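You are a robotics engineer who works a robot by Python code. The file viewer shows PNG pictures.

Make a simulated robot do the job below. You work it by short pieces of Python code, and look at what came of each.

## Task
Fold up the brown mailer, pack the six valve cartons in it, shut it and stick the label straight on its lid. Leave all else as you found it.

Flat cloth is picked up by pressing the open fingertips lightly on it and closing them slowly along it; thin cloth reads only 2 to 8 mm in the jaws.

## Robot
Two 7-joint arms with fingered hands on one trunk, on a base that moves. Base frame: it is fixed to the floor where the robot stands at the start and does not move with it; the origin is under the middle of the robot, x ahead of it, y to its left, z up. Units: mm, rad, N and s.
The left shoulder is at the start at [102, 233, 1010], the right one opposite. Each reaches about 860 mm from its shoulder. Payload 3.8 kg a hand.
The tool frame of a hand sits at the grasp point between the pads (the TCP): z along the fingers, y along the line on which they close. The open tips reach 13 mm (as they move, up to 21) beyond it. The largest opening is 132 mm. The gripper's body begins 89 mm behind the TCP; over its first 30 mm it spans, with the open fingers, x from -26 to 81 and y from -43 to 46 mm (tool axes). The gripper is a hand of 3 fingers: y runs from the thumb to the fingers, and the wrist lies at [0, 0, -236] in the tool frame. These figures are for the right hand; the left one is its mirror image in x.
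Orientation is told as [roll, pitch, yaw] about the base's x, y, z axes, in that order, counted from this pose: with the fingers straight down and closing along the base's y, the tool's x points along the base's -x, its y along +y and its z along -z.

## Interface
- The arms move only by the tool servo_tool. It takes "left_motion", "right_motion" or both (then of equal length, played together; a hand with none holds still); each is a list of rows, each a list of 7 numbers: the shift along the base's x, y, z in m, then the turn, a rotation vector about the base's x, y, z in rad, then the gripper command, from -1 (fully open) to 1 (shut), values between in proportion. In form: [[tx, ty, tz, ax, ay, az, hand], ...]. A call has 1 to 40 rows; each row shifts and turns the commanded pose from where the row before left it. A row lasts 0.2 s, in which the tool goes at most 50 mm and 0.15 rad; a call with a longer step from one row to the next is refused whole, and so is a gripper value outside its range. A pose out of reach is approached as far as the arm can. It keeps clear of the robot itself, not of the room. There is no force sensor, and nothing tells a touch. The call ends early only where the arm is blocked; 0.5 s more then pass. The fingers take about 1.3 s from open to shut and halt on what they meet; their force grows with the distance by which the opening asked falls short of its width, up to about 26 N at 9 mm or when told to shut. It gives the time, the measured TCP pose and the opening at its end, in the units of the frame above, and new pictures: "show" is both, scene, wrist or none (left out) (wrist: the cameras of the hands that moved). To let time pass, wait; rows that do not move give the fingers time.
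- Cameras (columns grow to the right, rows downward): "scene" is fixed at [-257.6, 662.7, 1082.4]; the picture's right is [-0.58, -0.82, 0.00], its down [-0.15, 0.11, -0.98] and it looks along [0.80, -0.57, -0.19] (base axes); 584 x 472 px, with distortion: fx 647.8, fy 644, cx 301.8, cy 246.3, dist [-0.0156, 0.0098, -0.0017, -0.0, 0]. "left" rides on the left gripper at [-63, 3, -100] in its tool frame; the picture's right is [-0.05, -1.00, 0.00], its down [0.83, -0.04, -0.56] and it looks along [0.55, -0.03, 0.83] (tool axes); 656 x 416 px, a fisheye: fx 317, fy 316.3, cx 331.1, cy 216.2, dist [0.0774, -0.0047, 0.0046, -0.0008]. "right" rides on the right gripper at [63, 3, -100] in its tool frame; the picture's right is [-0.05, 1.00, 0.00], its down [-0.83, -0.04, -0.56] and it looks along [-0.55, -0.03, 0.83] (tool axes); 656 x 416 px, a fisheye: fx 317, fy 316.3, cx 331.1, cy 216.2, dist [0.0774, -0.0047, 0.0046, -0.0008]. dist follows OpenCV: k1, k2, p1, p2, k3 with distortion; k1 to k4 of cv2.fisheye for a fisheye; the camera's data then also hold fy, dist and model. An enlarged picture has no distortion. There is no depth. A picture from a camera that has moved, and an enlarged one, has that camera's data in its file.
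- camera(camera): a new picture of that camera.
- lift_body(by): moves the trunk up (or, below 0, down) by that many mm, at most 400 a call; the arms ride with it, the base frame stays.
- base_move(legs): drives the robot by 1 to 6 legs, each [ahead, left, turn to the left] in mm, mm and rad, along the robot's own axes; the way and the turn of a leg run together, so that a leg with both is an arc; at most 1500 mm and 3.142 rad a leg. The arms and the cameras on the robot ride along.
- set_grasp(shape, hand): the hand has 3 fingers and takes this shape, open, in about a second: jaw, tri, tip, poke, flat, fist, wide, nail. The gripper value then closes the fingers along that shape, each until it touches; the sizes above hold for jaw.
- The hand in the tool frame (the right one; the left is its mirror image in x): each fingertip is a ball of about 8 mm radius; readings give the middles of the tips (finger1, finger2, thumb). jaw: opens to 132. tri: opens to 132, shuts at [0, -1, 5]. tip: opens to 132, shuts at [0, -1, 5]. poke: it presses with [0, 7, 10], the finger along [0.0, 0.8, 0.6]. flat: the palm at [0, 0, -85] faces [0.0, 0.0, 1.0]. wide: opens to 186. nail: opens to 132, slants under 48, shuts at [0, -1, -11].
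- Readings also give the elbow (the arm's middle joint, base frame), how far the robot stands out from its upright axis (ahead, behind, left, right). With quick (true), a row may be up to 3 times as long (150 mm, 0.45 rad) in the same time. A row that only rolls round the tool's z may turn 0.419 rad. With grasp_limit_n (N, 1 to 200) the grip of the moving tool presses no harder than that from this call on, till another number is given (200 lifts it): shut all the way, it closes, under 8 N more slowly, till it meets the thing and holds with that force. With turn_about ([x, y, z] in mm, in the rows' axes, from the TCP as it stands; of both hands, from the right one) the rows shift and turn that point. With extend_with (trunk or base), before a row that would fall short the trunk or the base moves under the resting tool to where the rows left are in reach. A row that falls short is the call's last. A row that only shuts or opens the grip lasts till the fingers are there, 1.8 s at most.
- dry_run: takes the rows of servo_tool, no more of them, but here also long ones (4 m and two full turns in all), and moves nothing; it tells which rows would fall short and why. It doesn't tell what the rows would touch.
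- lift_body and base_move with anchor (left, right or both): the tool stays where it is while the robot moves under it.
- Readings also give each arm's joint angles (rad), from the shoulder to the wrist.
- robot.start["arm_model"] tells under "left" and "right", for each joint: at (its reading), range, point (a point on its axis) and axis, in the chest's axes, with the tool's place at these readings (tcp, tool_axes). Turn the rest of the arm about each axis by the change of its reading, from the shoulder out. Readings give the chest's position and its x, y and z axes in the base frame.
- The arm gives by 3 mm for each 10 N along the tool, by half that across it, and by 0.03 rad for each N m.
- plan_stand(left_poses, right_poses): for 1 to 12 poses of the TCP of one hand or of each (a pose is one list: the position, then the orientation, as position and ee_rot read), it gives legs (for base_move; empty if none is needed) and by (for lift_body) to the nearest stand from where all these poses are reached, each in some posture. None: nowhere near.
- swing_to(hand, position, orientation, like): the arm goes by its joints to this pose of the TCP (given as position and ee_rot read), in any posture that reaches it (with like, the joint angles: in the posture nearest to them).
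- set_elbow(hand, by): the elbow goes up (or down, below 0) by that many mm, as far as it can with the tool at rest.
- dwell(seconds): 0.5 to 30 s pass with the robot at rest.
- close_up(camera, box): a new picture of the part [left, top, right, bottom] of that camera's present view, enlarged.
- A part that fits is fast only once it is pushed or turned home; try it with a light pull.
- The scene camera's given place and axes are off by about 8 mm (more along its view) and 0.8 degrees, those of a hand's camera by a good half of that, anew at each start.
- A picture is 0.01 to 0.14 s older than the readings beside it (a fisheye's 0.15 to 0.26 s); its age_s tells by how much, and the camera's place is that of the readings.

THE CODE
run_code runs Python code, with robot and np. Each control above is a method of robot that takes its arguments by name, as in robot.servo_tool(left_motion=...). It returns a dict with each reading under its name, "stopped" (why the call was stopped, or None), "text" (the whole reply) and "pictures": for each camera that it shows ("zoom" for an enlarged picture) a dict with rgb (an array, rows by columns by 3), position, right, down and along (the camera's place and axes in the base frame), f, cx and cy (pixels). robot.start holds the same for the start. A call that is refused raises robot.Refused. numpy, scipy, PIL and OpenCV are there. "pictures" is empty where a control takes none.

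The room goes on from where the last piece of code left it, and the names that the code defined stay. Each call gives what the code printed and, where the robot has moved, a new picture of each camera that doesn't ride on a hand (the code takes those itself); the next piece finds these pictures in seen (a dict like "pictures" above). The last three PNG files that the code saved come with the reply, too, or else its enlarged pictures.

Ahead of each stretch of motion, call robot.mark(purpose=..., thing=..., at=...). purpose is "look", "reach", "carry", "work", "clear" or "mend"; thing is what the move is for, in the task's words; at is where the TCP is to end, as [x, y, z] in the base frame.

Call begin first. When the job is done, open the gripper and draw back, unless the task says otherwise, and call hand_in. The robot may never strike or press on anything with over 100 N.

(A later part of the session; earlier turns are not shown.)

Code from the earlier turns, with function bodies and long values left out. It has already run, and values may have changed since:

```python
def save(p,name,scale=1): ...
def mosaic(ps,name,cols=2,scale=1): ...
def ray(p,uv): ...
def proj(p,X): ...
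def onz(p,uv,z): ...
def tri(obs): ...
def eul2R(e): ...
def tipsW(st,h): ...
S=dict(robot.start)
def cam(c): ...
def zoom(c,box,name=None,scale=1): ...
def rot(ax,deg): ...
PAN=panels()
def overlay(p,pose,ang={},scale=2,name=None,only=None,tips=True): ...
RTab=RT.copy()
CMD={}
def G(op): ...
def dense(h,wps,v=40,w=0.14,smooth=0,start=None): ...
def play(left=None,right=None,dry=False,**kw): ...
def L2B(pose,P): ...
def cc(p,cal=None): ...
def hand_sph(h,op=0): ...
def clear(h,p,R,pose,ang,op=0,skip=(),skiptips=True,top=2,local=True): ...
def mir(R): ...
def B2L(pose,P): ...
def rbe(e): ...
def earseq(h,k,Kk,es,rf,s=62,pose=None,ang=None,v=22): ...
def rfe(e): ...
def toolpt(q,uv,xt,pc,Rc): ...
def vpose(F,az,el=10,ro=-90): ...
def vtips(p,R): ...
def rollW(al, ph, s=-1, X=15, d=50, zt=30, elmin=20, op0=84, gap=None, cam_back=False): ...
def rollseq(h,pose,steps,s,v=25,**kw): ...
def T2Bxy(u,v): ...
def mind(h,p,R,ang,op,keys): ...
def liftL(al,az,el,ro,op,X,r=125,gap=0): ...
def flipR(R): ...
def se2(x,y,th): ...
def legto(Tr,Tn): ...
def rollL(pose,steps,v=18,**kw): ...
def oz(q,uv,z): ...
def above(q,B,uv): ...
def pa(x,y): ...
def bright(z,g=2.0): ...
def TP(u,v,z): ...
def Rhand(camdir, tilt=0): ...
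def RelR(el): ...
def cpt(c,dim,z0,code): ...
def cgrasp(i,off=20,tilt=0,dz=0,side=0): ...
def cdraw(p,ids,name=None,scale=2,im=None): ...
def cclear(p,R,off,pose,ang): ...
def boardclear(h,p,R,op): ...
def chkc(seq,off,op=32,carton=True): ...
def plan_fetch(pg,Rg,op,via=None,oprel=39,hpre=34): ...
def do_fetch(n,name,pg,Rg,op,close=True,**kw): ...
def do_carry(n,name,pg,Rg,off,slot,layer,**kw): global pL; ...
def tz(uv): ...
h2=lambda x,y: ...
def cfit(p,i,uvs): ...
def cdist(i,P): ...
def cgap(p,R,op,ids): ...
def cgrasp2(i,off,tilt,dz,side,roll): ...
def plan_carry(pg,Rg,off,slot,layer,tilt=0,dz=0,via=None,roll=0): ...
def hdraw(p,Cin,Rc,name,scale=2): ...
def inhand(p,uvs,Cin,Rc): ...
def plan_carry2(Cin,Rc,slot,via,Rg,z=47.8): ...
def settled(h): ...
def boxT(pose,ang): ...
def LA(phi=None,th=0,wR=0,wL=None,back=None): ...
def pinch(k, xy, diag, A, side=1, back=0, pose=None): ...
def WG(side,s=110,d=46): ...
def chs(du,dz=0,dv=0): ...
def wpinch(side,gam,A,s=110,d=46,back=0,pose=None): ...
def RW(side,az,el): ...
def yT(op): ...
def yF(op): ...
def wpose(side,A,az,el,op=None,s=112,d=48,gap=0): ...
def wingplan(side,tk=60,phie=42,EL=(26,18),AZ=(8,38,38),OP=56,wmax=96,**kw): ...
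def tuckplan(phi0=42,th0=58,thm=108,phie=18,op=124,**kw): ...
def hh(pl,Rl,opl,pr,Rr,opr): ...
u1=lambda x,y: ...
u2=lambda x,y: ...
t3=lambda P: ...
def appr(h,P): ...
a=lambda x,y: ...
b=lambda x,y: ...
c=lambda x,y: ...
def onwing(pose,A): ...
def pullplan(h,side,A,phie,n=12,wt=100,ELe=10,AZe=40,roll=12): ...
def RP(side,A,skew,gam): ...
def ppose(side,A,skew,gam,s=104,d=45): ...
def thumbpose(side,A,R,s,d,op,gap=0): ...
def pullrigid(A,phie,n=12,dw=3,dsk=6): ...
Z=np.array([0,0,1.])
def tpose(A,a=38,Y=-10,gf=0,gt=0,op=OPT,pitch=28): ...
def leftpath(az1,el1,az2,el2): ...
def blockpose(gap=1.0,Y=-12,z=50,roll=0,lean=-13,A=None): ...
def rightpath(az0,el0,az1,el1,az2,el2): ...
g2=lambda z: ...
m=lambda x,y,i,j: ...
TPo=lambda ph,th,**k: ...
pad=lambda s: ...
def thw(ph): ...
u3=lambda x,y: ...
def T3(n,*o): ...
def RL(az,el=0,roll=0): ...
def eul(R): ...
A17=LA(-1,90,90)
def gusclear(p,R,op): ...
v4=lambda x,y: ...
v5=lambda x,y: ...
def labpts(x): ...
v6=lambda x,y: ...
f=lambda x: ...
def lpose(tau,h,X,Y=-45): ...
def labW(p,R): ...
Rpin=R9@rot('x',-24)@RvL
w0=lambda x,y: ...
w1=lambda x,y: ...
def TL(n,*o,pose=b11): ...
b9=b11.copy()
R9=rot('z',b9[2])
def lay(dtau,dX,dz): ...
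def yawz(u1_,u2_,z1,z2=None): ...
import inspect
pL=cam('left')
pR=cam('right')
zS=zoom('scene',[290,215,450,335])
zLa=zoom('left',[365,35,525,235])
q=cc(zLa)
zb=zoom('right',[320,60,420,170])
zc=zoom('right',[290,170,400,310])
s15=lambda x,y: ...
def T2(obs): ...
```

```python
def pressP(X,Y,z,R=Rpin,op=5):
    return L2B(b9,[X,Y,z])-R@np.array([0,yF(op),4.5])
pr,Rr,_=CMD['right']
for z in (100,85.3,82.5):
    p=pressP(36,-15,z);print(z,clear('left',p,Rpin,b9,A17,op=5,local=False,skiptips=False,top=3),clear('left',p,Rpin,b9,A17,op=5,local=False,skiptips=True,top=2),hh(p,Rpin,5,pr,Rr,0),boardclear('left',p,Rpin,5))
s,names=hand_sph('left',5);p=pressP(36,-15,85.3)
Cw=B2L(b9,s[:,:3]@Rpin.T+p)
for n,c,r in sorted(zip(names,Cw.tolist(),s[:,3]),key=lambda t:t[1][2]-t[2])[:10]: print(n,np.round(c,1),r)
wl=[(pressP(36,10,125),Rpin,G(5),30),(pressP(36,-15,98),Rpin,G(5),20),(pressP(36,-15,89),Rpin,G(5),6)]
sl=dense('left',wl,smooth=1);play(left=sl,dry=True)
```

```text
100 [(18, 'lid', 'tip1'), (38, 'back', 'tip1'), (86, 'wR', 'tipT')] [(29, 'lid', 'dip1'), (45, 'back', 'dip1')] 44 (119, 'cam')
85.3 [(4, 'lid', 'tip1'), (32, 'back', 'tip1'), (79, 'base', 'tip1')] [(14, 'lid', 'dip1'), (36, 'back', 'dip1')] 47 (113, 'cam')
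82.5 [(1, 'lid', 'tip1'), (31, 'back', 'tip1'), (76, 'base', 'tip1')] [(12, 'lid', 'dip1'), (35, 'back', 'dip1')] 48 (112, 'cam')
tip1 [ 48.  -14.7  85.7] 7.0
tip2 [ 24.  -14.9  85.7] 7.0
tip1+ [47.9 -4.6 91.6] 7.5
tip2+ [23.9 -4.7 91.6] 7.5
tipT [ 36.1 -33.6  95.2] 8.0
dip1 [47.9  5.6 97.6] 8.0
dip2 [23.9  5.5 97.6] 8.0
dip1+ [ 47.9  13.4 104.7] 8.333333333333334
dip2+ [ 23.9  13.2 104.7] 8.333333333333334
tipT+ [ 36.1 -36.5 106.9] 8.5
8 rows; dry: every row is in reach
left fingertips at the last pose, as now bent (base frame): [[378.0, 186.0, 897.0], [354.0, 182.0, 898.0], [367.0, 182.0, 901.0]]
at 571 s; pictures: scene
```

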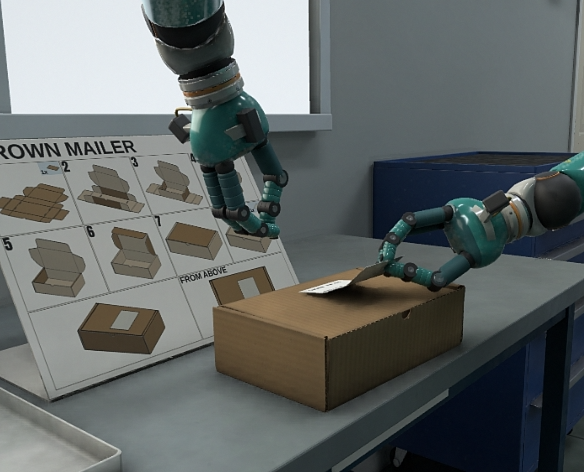

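```python
robot.mark(purpose="work",thing="label",at=pressP(36,-15,83).round().tolist())
wl=[(pressP(36,10,125),Rpin,G(5),30),(pressP(36,-15,98),Rpin,G(5),20),(pressP(36,-15,88),Rpin,G(5),6),(pressP(36,-15,83),Rpin,G(5),2.5)]
sl=dense('left',wl,smooth=1);r=play(left=sl,grasp_limit_n=16)
print(B2L(b9,tipsW(S,'left')).round(1))
zS=zoom('scene',[290,215,450,335],'c.png',1.5);pL=cam('left');pR=cam('right');mosaic([pL,pR],'a.png',1,1.0)
```

```text
left [366.5 183.9 894.9] meas-cmd [-1.4 -0.3  0.4] rot [0.  0.1 0.1] open 4.1 q [ 2.14  0.76 -1.85  1.42 -0.86  0.89 -0.87] elb [ 109.  428. 1211.]
t 572.8 stopped: None
[[ 46.3 -15.3  82.5]
 [ 23.  -14.9  83.4]
 [ 34.4 -34.2  92.2]]
at 573 s; pictures: scene, c.png, a.png
```

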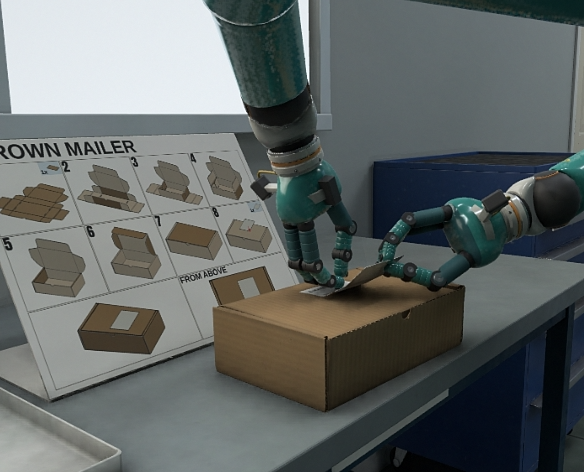

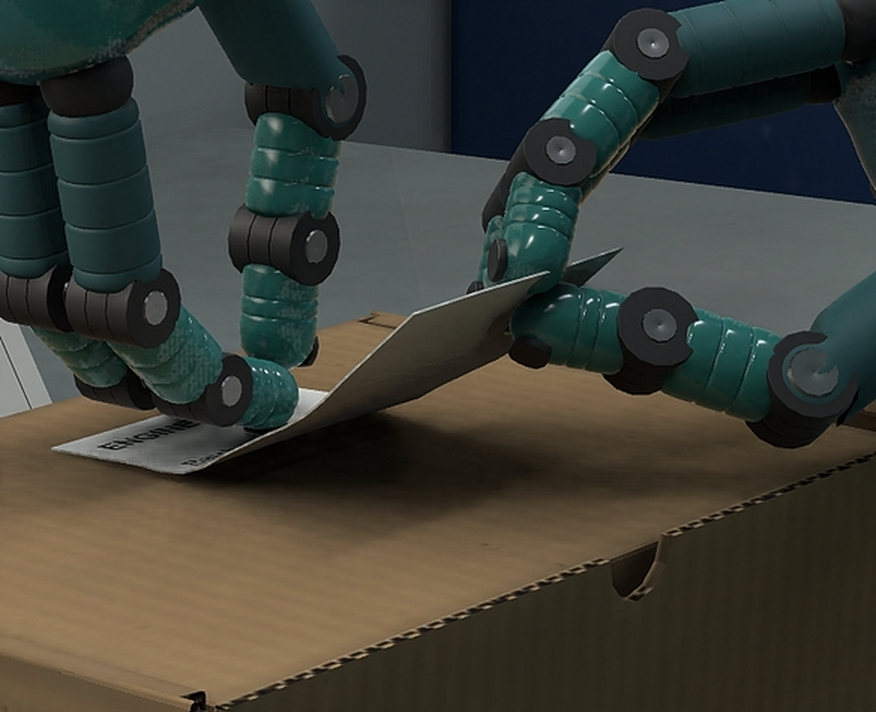

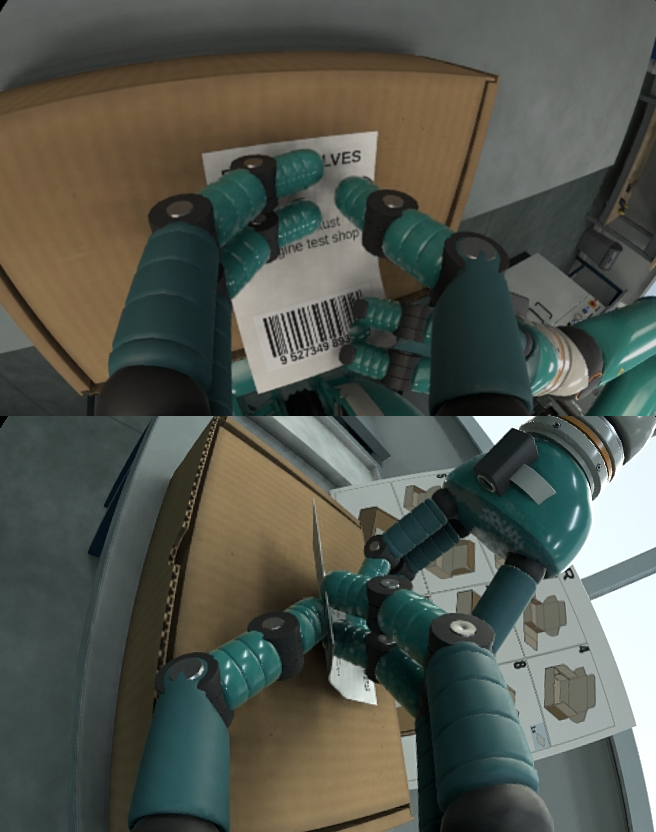

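```python
robot.mark(purpose="work",thing="label",at=pressP(36,-15,80.5).round().tolist())
r=play(left=dense('left',[(pressP(36,-15,80.5),Rpin,G(5),1.3)]))
print(B2L(b9,tipsW(S,'left')).round(1))
zS=zoom('scene',[290,215,450,335],'c.png',1.5);zLa=zoom('left',[180,40,520,260],'b.png',1.4);zc=zoom('right',[290,130,420,310],'a.png')
```

```text
left [365.3 184.2 893.5] meas-cmd [-2.6  0.   1.5] rot [0.  0.1 0.1] open 4.2 q [ 2.14  0.76 -1.85  1.42 -0.86  0.88 -0.87] elb [ 109.  430. 1213.]
t 573.6 stopped: None
[[ 45.2 -14.8  81.1]
 [ 21.9 -14.3  82. ]
 [ 33.3 -33.7  90.8]]
at 574 s; pictures: scene, c.png, b.png, a.png
```

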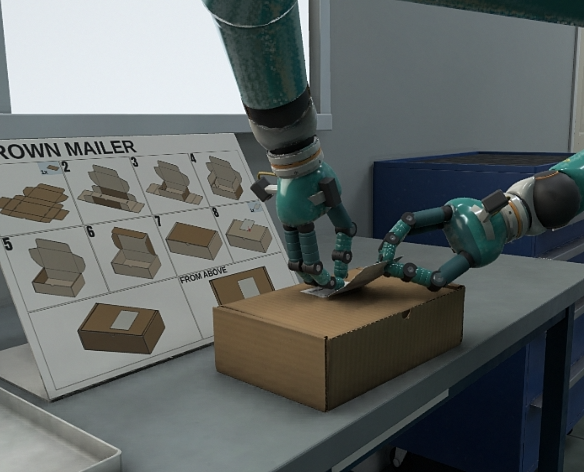

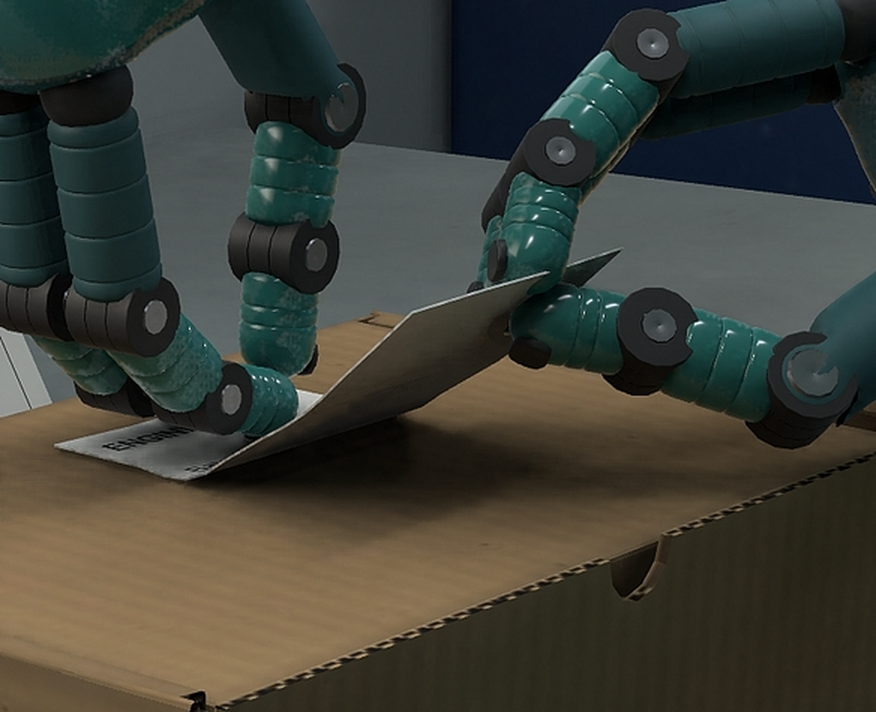

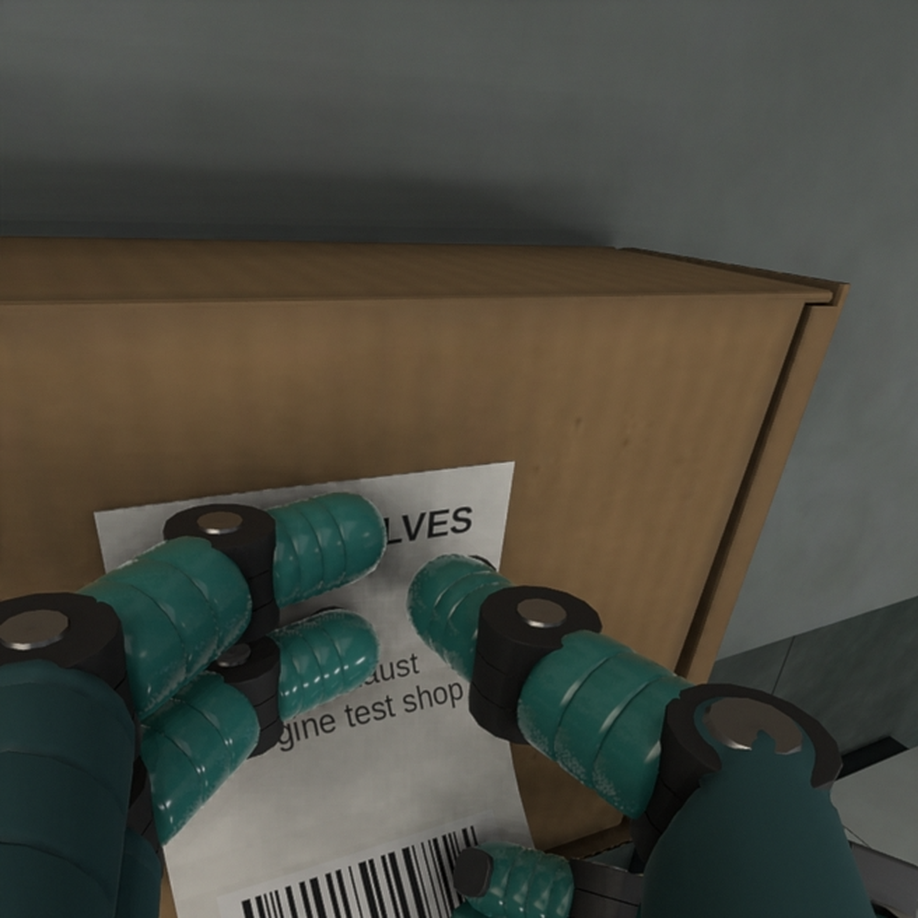

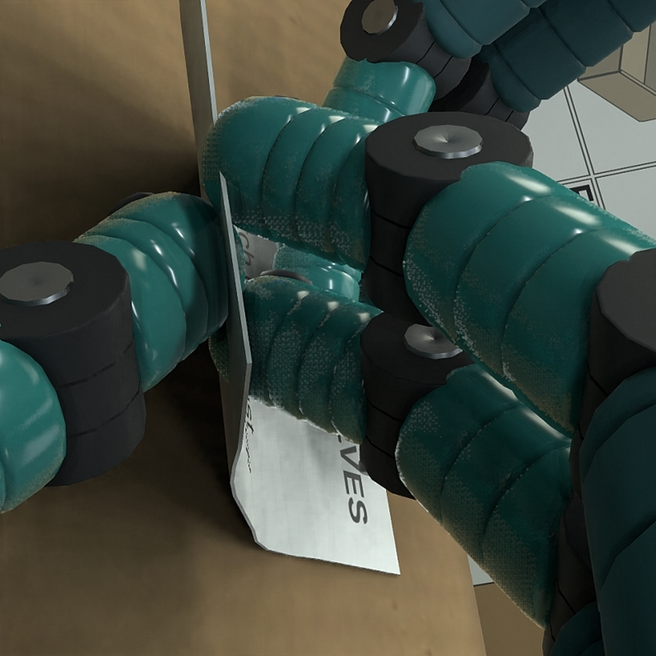

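```python
q=cc(zLa)
yawz(w0(94,512),w0(515,461),75.3)
yawz(w0(20,305),w0(800,291),76.3)
print('farL',T2([(zLa,w0(94,512)),(zS,s15(54,446))]))
print('farR',T2([(zLa,w0(515,461)),(zc,(399,573))]))
qs=cc(zS)
def onY(q_,uv,Y):
    o=B2L(b9,q_['position']);d=R9.T@ray(q_,np.array(uv,float))[0];return (o+d*(Y-o[1])/d[1]).round(1)
for uv in [(54,446),(188,480),(213,468),(412,311),(551,272)]: print(uv,onY(qs,s15(*uv),21.5))
print(S['right_position'],CMD['right'][0],B2L(b9,tipsW(S,'right')).round(1))
```

```text
[52.4 21.3 75.3] [ 53.5 -54.5  75.3] yaw 0.84
[81.6 25.4 76.3] [  83.1 -115.8   76.3] yaw 0.64
farL (array([53.3, 21.7, 76.3]), [0.6, 0.6])
farR (array([ 52.8, -55.3,  73.6]), [0.3, 0.3])
(54, 446) [54.2 21.5 75.9]
(188, 480) [14.6 21.5 75. ]
(213, 468) [ 7.5 21.5 78.9]
(412, 311) [-45.9  21.5 120.8]
(551, 272) [-79.9  21.5 133.3]
[298.6, 153.5, 914.7] [297.888 153.135 914.442] [[-40.  -28.7 122.2]
 [-24.9 -41.2 108.5]
 [-40.8 -35.5 105.6]]
at 574 s; pictures: none, as the robot has not moved
```

```python
print(S['right_fingertips'])
pr,Rr,_=CMD['right'];yv=Rr[:,1];zv=Rr[:,2]
p1=pr+yv*8;p2=p1-zv*45;p3=p2-zv*45+Z*25
for p,op in [(pr,0),(p1,18),(p2,18),(p3,30)]:
    print(B2L(b9,p).round(1),clear('right',p,Rr,b9,A17,op=op,local=False,skiptips=False,top=3),hh(CMD['left'][0],Rpin,5,p,Rr,op))
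sr=dense('right',[(pr+yv*2,Rr,G(4),5),(p1,Rr,G(18),3),(p2,Rr,G(18),12),(p3,Rr,G(30),20)]);play(right=sr,dry=True)
```

```text
[[12.1, 6.7, 4.4], [-11.8, 6.0, 3.9], [0.0, -6.4, 2.7]]
[-38.8 -38.4 111.1] [(5, 'front', 'pipT'), (9, 'lid', 'pipT'), (9, 'tuck', 'pipT')] 48
[-33.9 -38.9 117.4] [(6, 'front', 'pipT'), (10, 'lid', 'pipT'), (10, 'tuck', 'pipT')] 34
[-53.1 -77.8 129.5] [(22, 'front', 'dipT+'), (26, 'inR', 'pipT'), (26, 'outR', 'pipT')] 61
[ -72.3 -116.7  166.5] [(60, 'outR', 'dipT'), (61, 'front', 'dipT'), (61, 'inR', 'dipT')] 100
10 rows; dry: every row is in reach
right fingertips at the last pose, as now bent (base frame): [[277.0, 78.0, 979.0], [295.0, 69.0, 966.0], [278.0, 71.0, 964.0]]
at 574 s; pictures: scene
```

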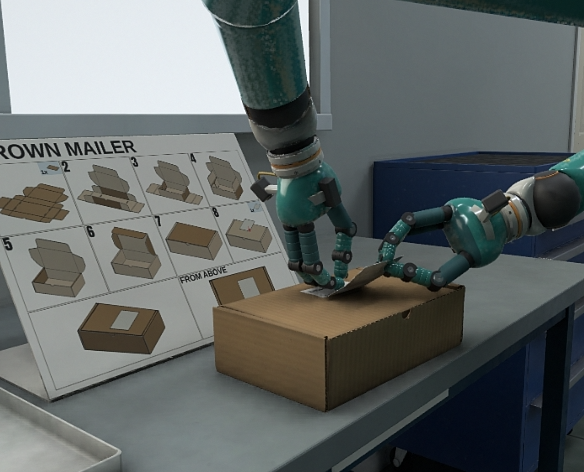

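```python
robot.mark(purpose="clear",thing="label",at=p3.round().tolist())
sr=dense('right',[(pr+yv*0.5,Rr,G(6),5),(pr+yv*3,Rr,G(12),5),(pr+yv*6,Rr,G(18),5),(p1-zv*2,Rr,G(18),4),(p1-zv*10,Rr,G(18),9),(p2,Rr,G(18),12),(p3,Rr,G(30),20)])
r=play(right=sr)
print(B2L(b9,tipsW(S,'left')).round(1),np.array(S['left_position'])-CMD['left'][0])
zS=zoom('scene',[290,215,450,335],'c.png',1.5);pL=cam('left');pR=cam('right');mosaic([pL,pR],'a.png',1,1.0)
```

```text
right [279.9  67.7 969.7] meas-cmd [-1.2 -2.  -0.1] rot [-0.2 -0.  -0.2] open 32.0 q [ 1.03  1.59 -1.    2.47 -0.26 -0.2   2.23] elb [ 181. -434. 1122.]
t 577.0 stopped: None
[[ 44.8 -15.5  81.8]
 [ 21.3 -14.6  82.3]
 [ 33.  -34.4  91.5]] [-2.763 -0.786  2.211]
at 577 s; pictures: scene, c.png, a.png
```

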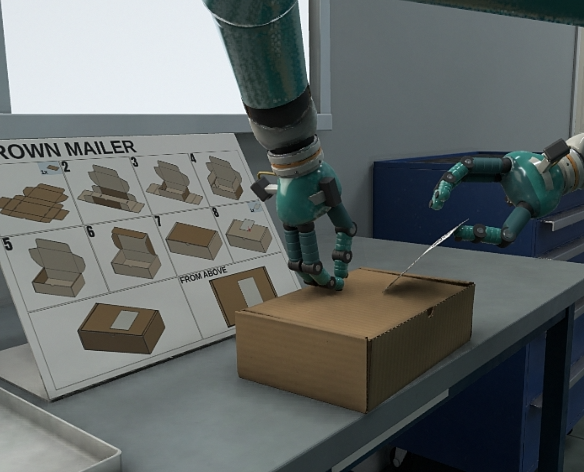

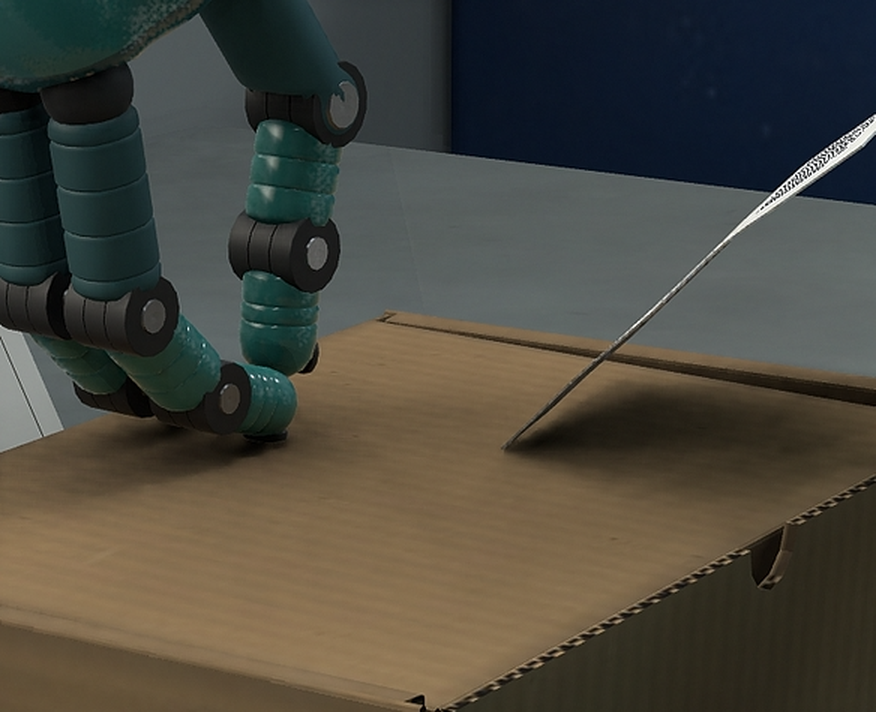

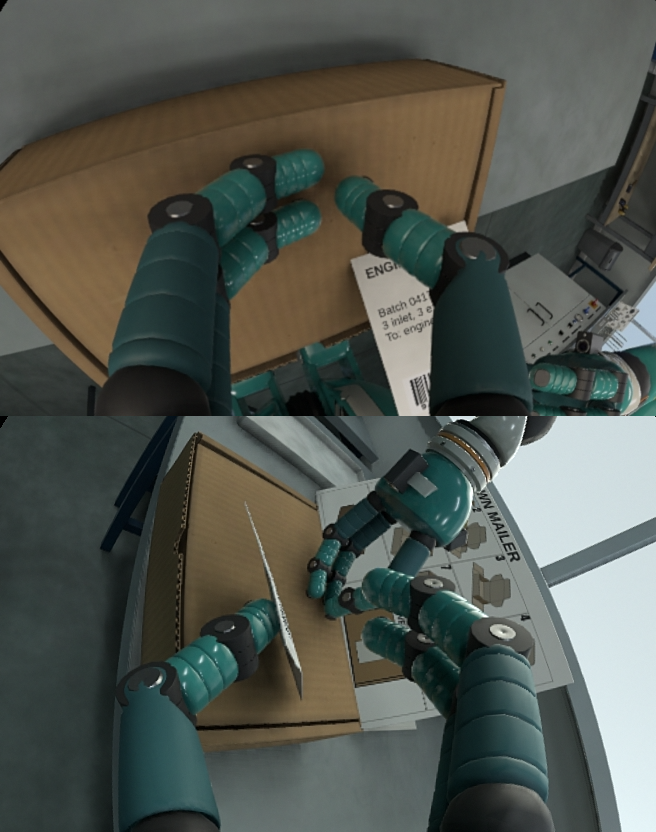

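```python
pS=cam('scene')
zS2=zoom('scene',[220,235,500,430],'a.png',1.6)
zT=zoom('scene',[420,190,510,265],'b.png',1.4)
zc=zoom('right',[215,140,335,290],'c.png',1.4)
print(zS2['rgb'].shape,zT['rgb'].shape,S['right_fingertips'],S['right_opening'])
print(r['text'])
```

```text
(475, 584, 3) (475, 584, 3) [[12.5, 22.5, 4.8], [-11.8, 22.7, 5.1], [-0.1, -27.1, 4.8]] 32.0
t: 577.0
left_position: [365.1, 183.4, 894.2]
left_ee_rot: [-0.418, -0.001, 0.213]
left_opening: 4.6
left_shape: jaw
left_fingertips: [[-11.7, 10.0, 5.5], [11.8, 10.8, 4.6], [0.3, -11.1, 4.3]]
left_joint angles: [2.136, 0.757, -1.847, 1.421, -0.857, 0.885, -0.867]
left_elbow: [108.7, 431.7, 1212.5]
right_position: [279.9, 67.7, 969.7]
right_ee_rot: [1.239, 0.589, -0.446]
right_opening: 32.0
right_shape: jaw
right_fingertips: [[12.5, 22.5, 4.8], [-11.8, 22.7, 5.1], [-0.1, -27.1, 4.8]]
right_joint angles: [1.031, 1.59, -1.002, 2.471, -0.258, -0.202, 2.227]
right_elbow: [181.3, -433.6, 1122.0]
right joints allow a turn about the tool's z of: [2.967, -6.283]
trunk travel left (down, up): [-417.0, 65.0]
robot x, y, heading: [-154.3, 23.4, 0.315]
stands out: [640.0, 280.0, 377.0, 611.0]
chest position: [-133.7, 35.6, 1121.6]
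chest axes: [[0.8862, 0.2908, -0.3607], [-0.3118, 0.9501, -0.0001], [0.3426, 0.1126, 0.9327]]
at 577 s; pictures: a.png, b.png, c.png
```

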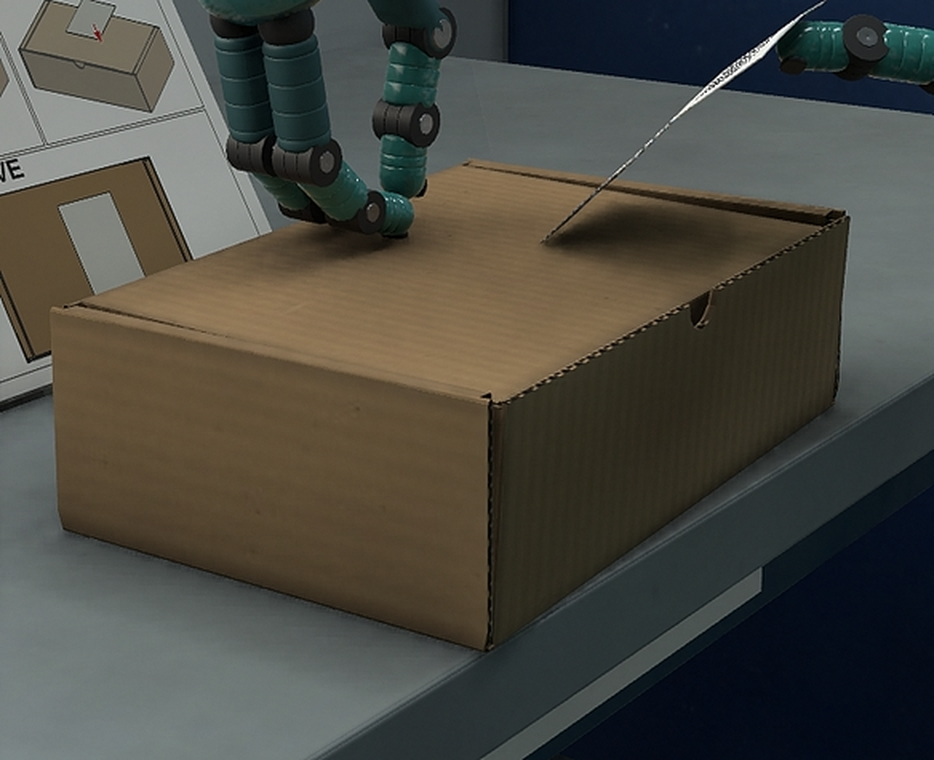

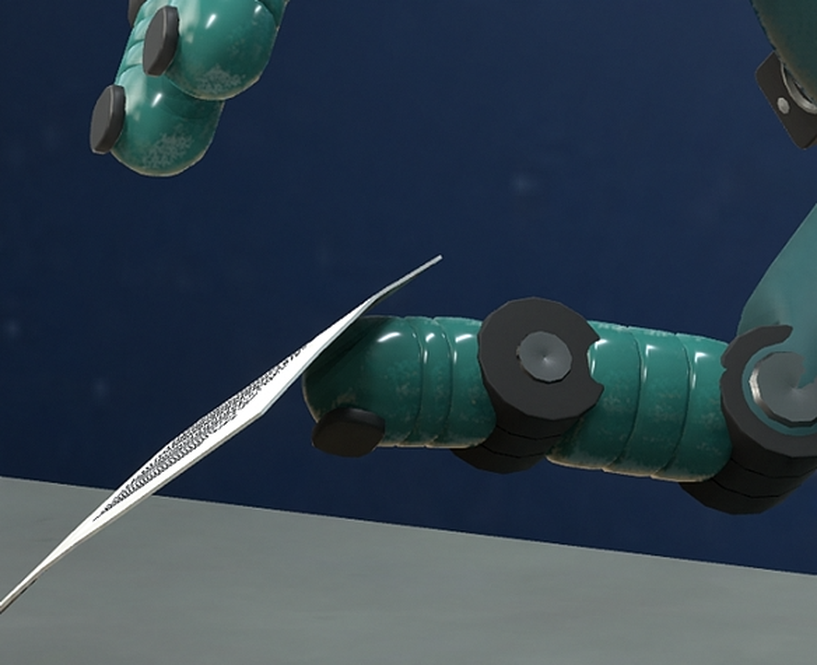

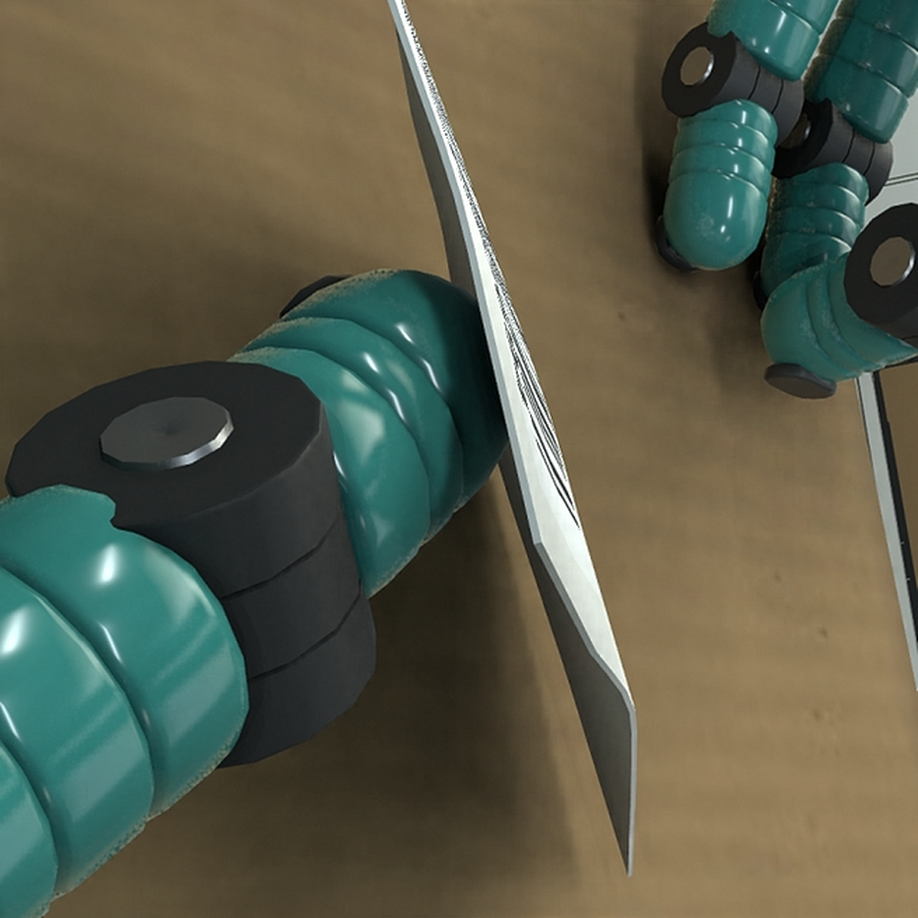

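```python
print(PAN['base'][3],PAN['lid'][3])
qs=cc(zS2);s16=lambda x,y:np.array([x,y])/1.6
for n,uv,z in [('FLb',(488,650),0),('BLb',(63,528),0),('FRb',(833,402),0),('FLt',(492,402),76),('BLt',(52,308),76),('FRt',(850,216),76),('BRt',(468,160),76)]:
    P=onz(qs,s16(*uv),803.3+z)[0];print(n,P.round(1),B2L(b9,P).round(1),(P@RTab).round(1))
zLa=zoom('left',[330,200,500,416],'a.png',1.4)
zc2=zoom('right',[200,60,340,300],'b.png',1.4)
zB=zoom('scene',[215,195,285,260],'c.png',1.5)
```

```text
[(-82.5, -131), (82.5, -131), (82.5, 131), (-82.5, 131)] [(158.5, -121.5), (318.5, -121.5), (318.5, 121.5), (158.5, 121.5)]
FLb [192.5 282.3 803.3] [-115.6  109.5    0. ] [259.8 221.9 803.3]
BLb [348.3 335.1 803.3] [ 47.7 129.4   0. ] [424.  232.  803.3]
FRb [277.2  35.4 803.3] [ -83.1 -149.4    0. ] [276.7 -38.5 803.3]
FLt [190.6 282.6 879.3] [-117.4  110.2   76. ] [258.  222.8 879.3]
BLt [350.1 335.1 879.3] [ 49.5 129.   76. ] [425.8 231.6 879.3]
FRt [269.1  38.9 879.3] [ -90.3 -144.4   76. ] [269.8 -33.  879.3]
BRt [432.6  87.8 879.3] [  79.8 -129.9   76. ] [440.5 -28.7 879.3]
at 577 s; pictures: a.png, b.png, c.png
```

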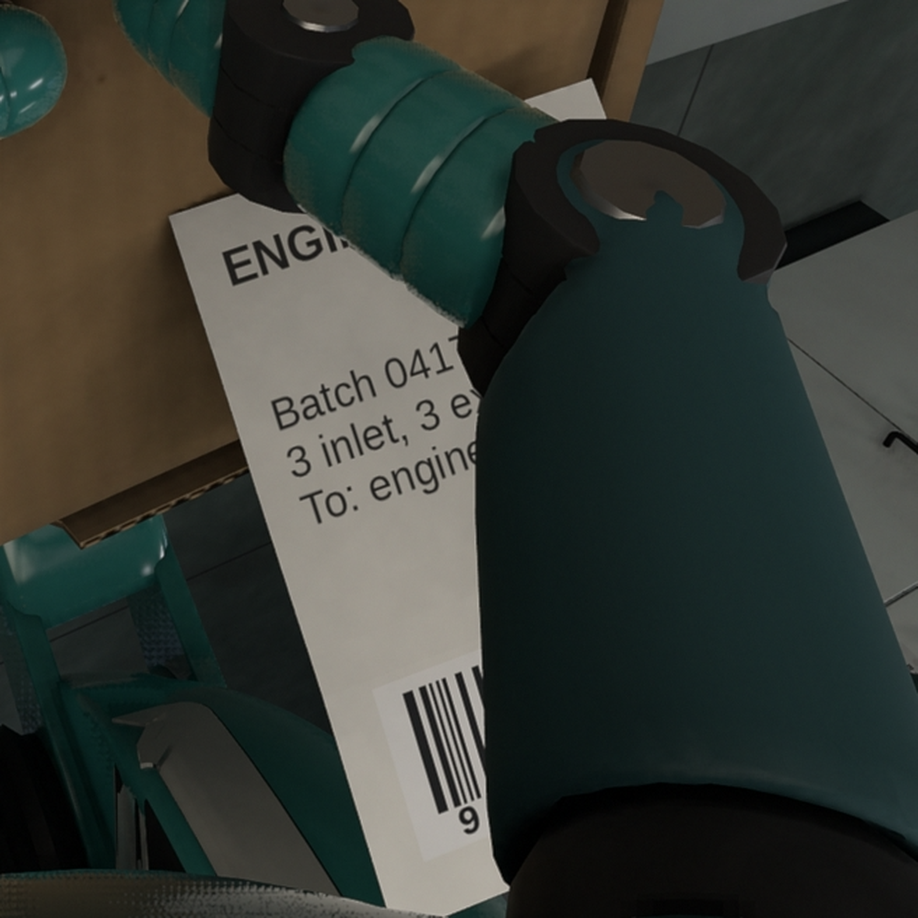

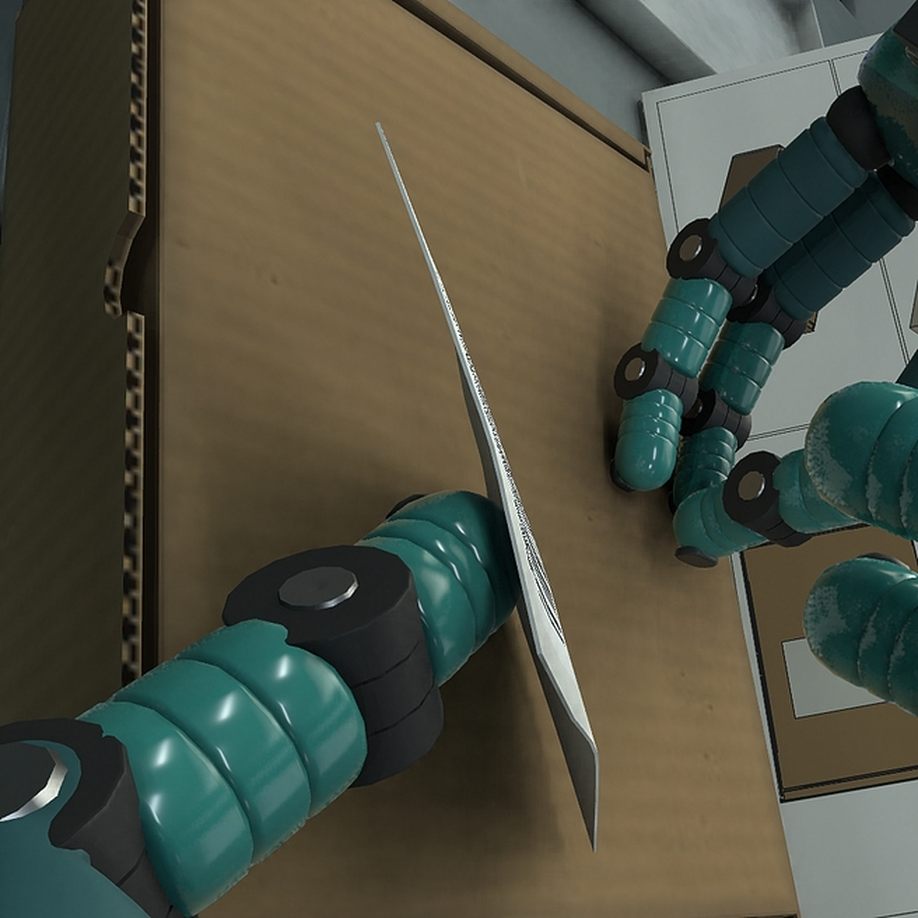

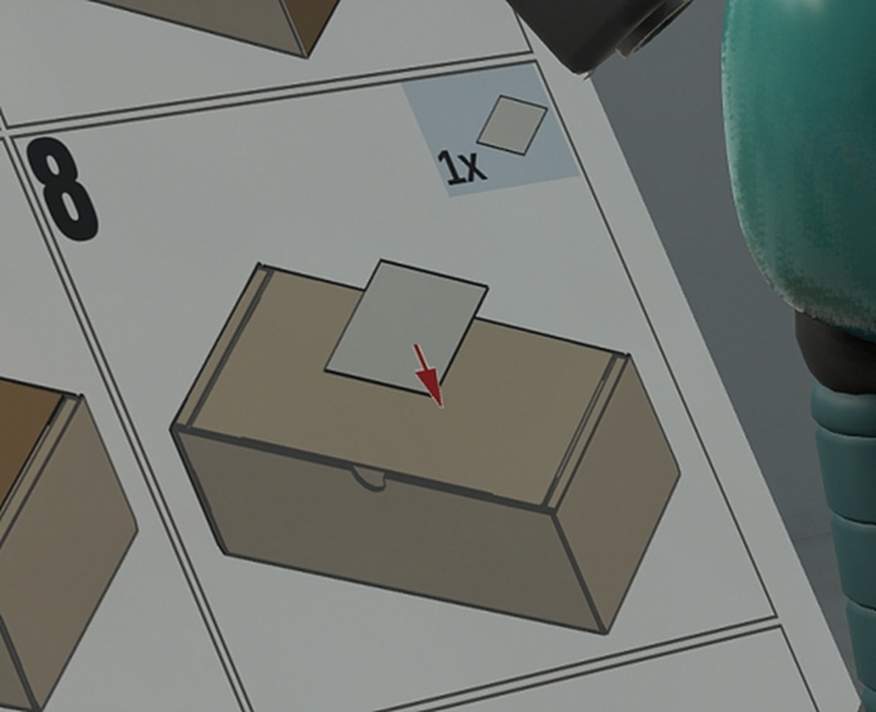

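```python
from scipy.optimize import least_squares
obs=[((-82.5,131,0),(488,650)),((82.5,131,0),(63,528)),((-82.5,-131,0),(833,402))]
def res(x):
    pose=[x[0],x[1],x[2],803.3];return np.concatenate([proj(qs,L2B(pose,P))[0]-s16(*uv) for P,uv in obs])
print(b9)
sol=least_squares(res,[310,190,b9[2]]);print(sol.x,sol.fun.round(1))
b12=[*sol.x,803.3]
mosaic([overlay(pL,b12,A17,only=['lid','base','front','back']),overlay(pR,b12,A17,only=['lid','base','front','back'])],'a.png',1,0.85);overlay(zS2,b12,A17,only=['lid','base','front','back','outL','outR'],scale=2,name='b.png')
def T3(obs,pose):
    X=L2B(b9,T2(obs)[0]);return B2L(pose,X).round(1),T2(obs)[1]
print('farL',T3([(zLa,w0(169,216)),(zS,s15(505,449))],b12))
print('farR',T3([(zLa,w0(592,78)),(zc2,w0(595,850))],b12))
print('nearL',T3([(zT,w0(441,258)),(zc2,w0(378,123))],b12),T3([(zT,w0(268,410)),(zc2,w0(378,123))],b12))
print('nearR',T3([(zT,w0(441,258)),(zc2,w0(538,655))],b12))
print(B2L(b12,tipsW(S,'right')).round(1),B2L(b12,tipsW(S,'left')).round(1))
```

```text
[328.027 198.689  11.78  803.3  ]
[313.292 184.752  18.954] [ 0.4 -0.2 -1.   0.   0.6 -0.6]
farL (array([ -7. , -35.4,  74.2]), [0.6, 0.6])
farR (array([  -1.7, -111.1,   84. ]), [0.5, 0.5])
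nearL (array([-105.8,  -56.1,  167.3]), [1.1, 1.1]) (array([-92.1, -33.5, 150.1]), [0.7, 0.7])
nearR (array([ -84.9, -108.3,  159.1]), [0.9, 0.9])
[[ -60.9  -91.8  189.7]
 [ -46.2 -105.7  176.3]
 [ -83.3  -92.4  143.7]] [[ 61.  -12.6  81.8]
 [ 37.8  -8.8  82.3]
 [ 46.9 -29.9  91.5]]
at 577 s; pictures: a.png, b.png
```

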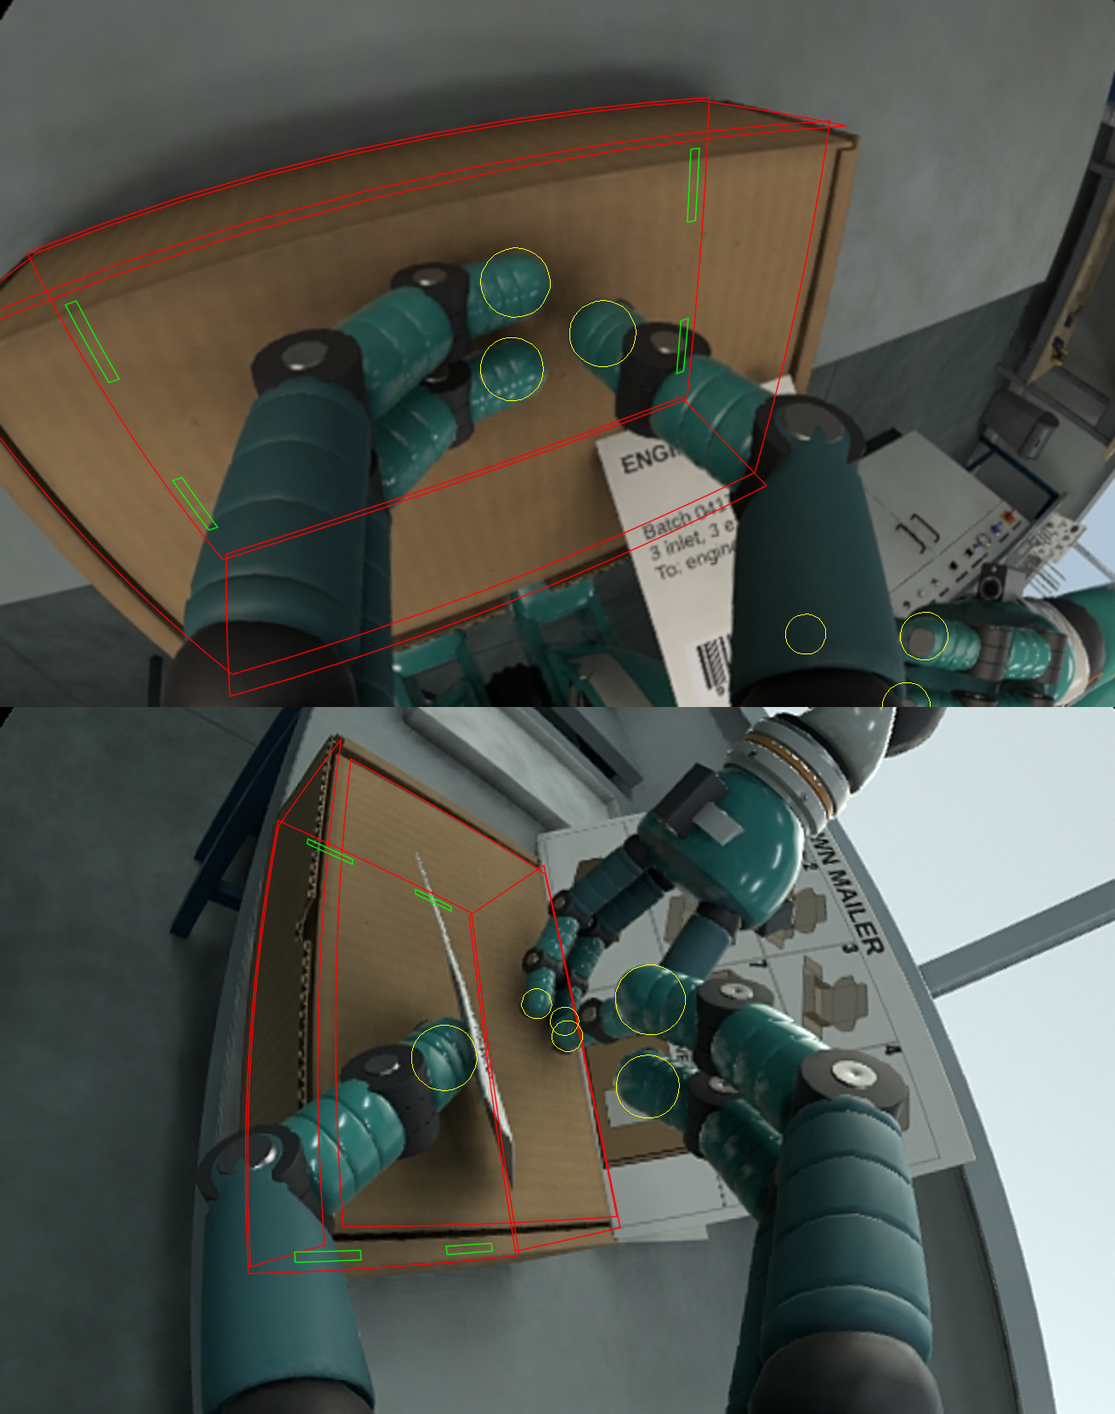

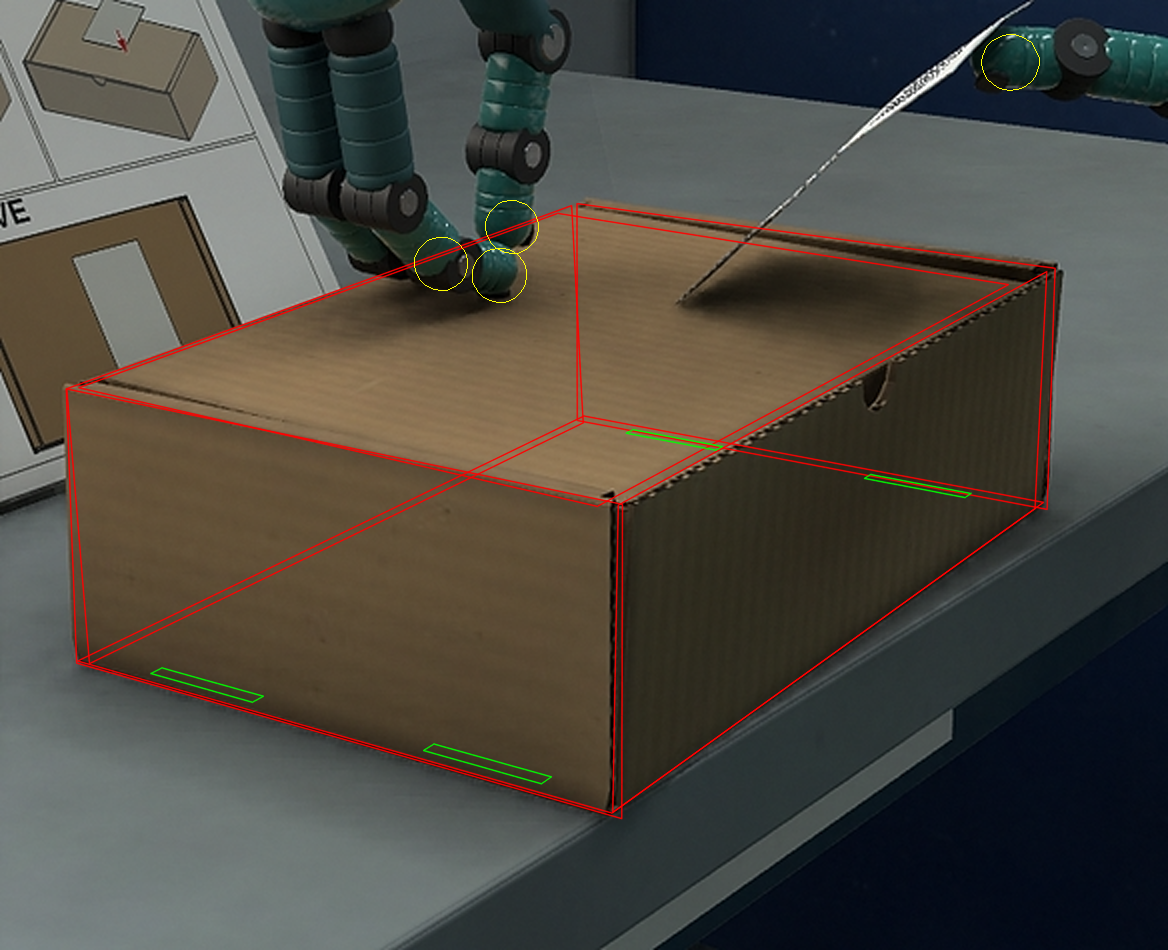

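```python
R12=rot('z',b12[2]);X12,Y12=R12[:,0],R12[:,1]
pr=np.array(S['right_position']);Rr=eul2R(S['right_ee_rot'])
nL,nR,fL,fR=[np.array(a) for a in [(-92.1,-33.5,150.1),(-84.9,-108.3,159.1),(-7,-35.4,74.2),(-1.7,-111.1,84)]]
v=(nR-nL+fR-fL);v/=np.linalg.norm(v)
j2=T3([(zS,s15(735,232)),(zc2,w0(462,362))],b12);print('j2L?',j2)
u=(nL+nR-fL-fR);u-=v*(u@v);print(np.linalg.norm(u)/2);u/=np.linalg.norm(u);n=np.cross(u,v)
print(u,v,n,'tilt',np.degrees(np.arcsin(u[2])))
Ftab=np.c_[u,v,n];Otab=(nL+nR)/2-38*u   # middle of hinge 2
# in the hand
FtH=Rr.T@R12@Ftab;OtH=Rr.T@(L2B(b12,Otab)-pr);print(FtH.round(3),OtH.round(1))
def tabpose(th,X,Y,z,pose=None):
    pose=pose or b12;Rb=rot('z',pose[2]);t=np.radians(th)
    u_=np.array([-np.cos(t),0,np.sin(t)]);v_=np.array([0,-1.,0]);F=np.c_[u_,v_,np.cross(u_,v_)]
    R=Rb@F@FtH.T;return L2B(pose,[X,Y,z])-R@OtH,R
for th in (45,55,60,65,70,80):
    p,R=tabpose(th,-19,0,75)
    print(th,B2L(b12,p).round(0),(R12.T@R[:,2]).round(2),clear('right',p,R,b12,A17,op=32,local=False,skiptips=False,top=3))
    s,names=hand_sph('right',32);C=B2L(b12,s[:,:3]@R.T+p);print('   ',[(k,C[names.index(k)].round(0).tolist()) for k in ['tipT','dipT','pipT','tip1','tip2','pip1','pip2']])
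```

```text
j2L? (array([-59.1, -42.2, 126. ]), [1.6, 1.6])
113.07955923811863
[-0.744  0.022  0.668] [ 0.082 -0.989  0.124] [0.663 0.147 0.734] tilt 41.879952714929026
[[ 0.825 -0.557  0.1  ]
 [ 0.073  0.281  0.957]
 [-0.561 -0.782  0.272]] [ -9.8 -27.4  37.6]
45 [-29. -32. 109.] [ 0.59  0.78 -0.2 ] [(-4, 'front', 'pipT'), (1, 'lid', 'dipT+'), (1, 'tuck', 'dipT+')]
    [('tipT', [-43.0, -22.0, 90.0]), ('dipT', [-61.0, -35.0, 86.0]), ('pipT', [-86.0, -52.0, 82.0]), ('tip1', [-18.0, -28.0, 133.0]), ('tip2', [-5.0, -42.0, 118.0]), ('pip1', [-36.0, -72.0, 156.0]), ('pip2', [-23.0, -85.0, 141.0])]
55 [-23. -32. 110.] [ 0.54  0.78 -0.3 ] [(7, 'front', 'pipT'), (10, 'lid', 'dipT+'), (10, 'tuck', 'dipT+')]
    [('tipT', [-40.0, -22.0, 94.0]), ('dipT', [-59.0, -35.0, 93.0]), ('pipT', [-83.0, -52.0, 93.0]), ('tip1', [-8.0, -28.0, 132.0]), ('tip2', [2.0, -42.0, 115.0]), ('pip1', [-21.0, -72.0, 158.0]), ('pip2', [-12.0, -85.0, 140.0])]
60 [-20. -32. 110.] [ 0.52  0.78 -0.35] [(13, 'front', 'pipT'), (14, 'lid', 'tipT'), (15, 'tuck', 'dipT+')]
    [('tipT', [-38.0, -22.0, 96.0]), ('dipT', [-57.0, -35.0, 97.0]), ('pipT', [-82.0, -52.0, 99.0]), ('tip1', [-3.0, -28.0, 131.0]), ('tip2', [5.0, -42.0, 113.0]), ('pip1', [-14.0, -72.0, 158.0]), ('pip2', [-6.0, -85.0, 139.0])]
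65 [-17. -32. 110.] [ 0.48  0.78 -0.39] [(16, 'lid', 'tipT'), (19, 'front', 'pipT'), (20, 'tuck', 'dipT+')]
    [('tipT', [-36.0, -22.0, 97.0]), ('dipT', [-55.0, -35.0, 100.0]), ('pipT', [-79.0, -52.0, 104.0]), ('tip1', [2.0, -28.0, 129.0]), ('tip2', [8.0, -42.0, 110.0]), ('pip1', [-7.0, -72.0, 157.0]), ('pip2', [-1.0, -85.0, 138.0])]
70 [-14. -32. 110.] [ 0.45  0.78 -0.43] [(17, 'lid', 'tipT'), (24, 'front', 'pipT'), (25, 'tuck', 'dipT+')]
    [('tipT', [-34.0, -22.0, 99.0]), ('dipT', [-53.0, -35.0, 103.0]), ('pipT', [-77.0, -52.0, 109.0]), ('tip1', [7.0, -28.0, 127.0]), ('tip2', [11.0, -42.0, 108.0]), ('pip1', [0.0, -72.0, 156.0]), ('pip2', [5.0, -85.0, 136.0])]
80 [ -8. -32. 109.] [ 0.37  0.78 -0.5 ] [(19, 'lid', 'tipT'), (33, 'tuck', 'dipT+'), (35, 'front', 'pipT')]
    [('tipT', [-30.0, -22.0, 101.0]), ('dipT', [-47.0, -35.0, 109.0]), ('pipT', [-70.0, -52.0, 119.0]), ('tip1', [16.0, -28.0, 122.0]), ('tip2', [17.0, -42.0, 102.0]), ('pip1', [14.0, -72.0, 151.0]), ('pip2', [15.0, -85.0, 131.0])]
at 577 s; pictures: none, as the robot has not moved
```

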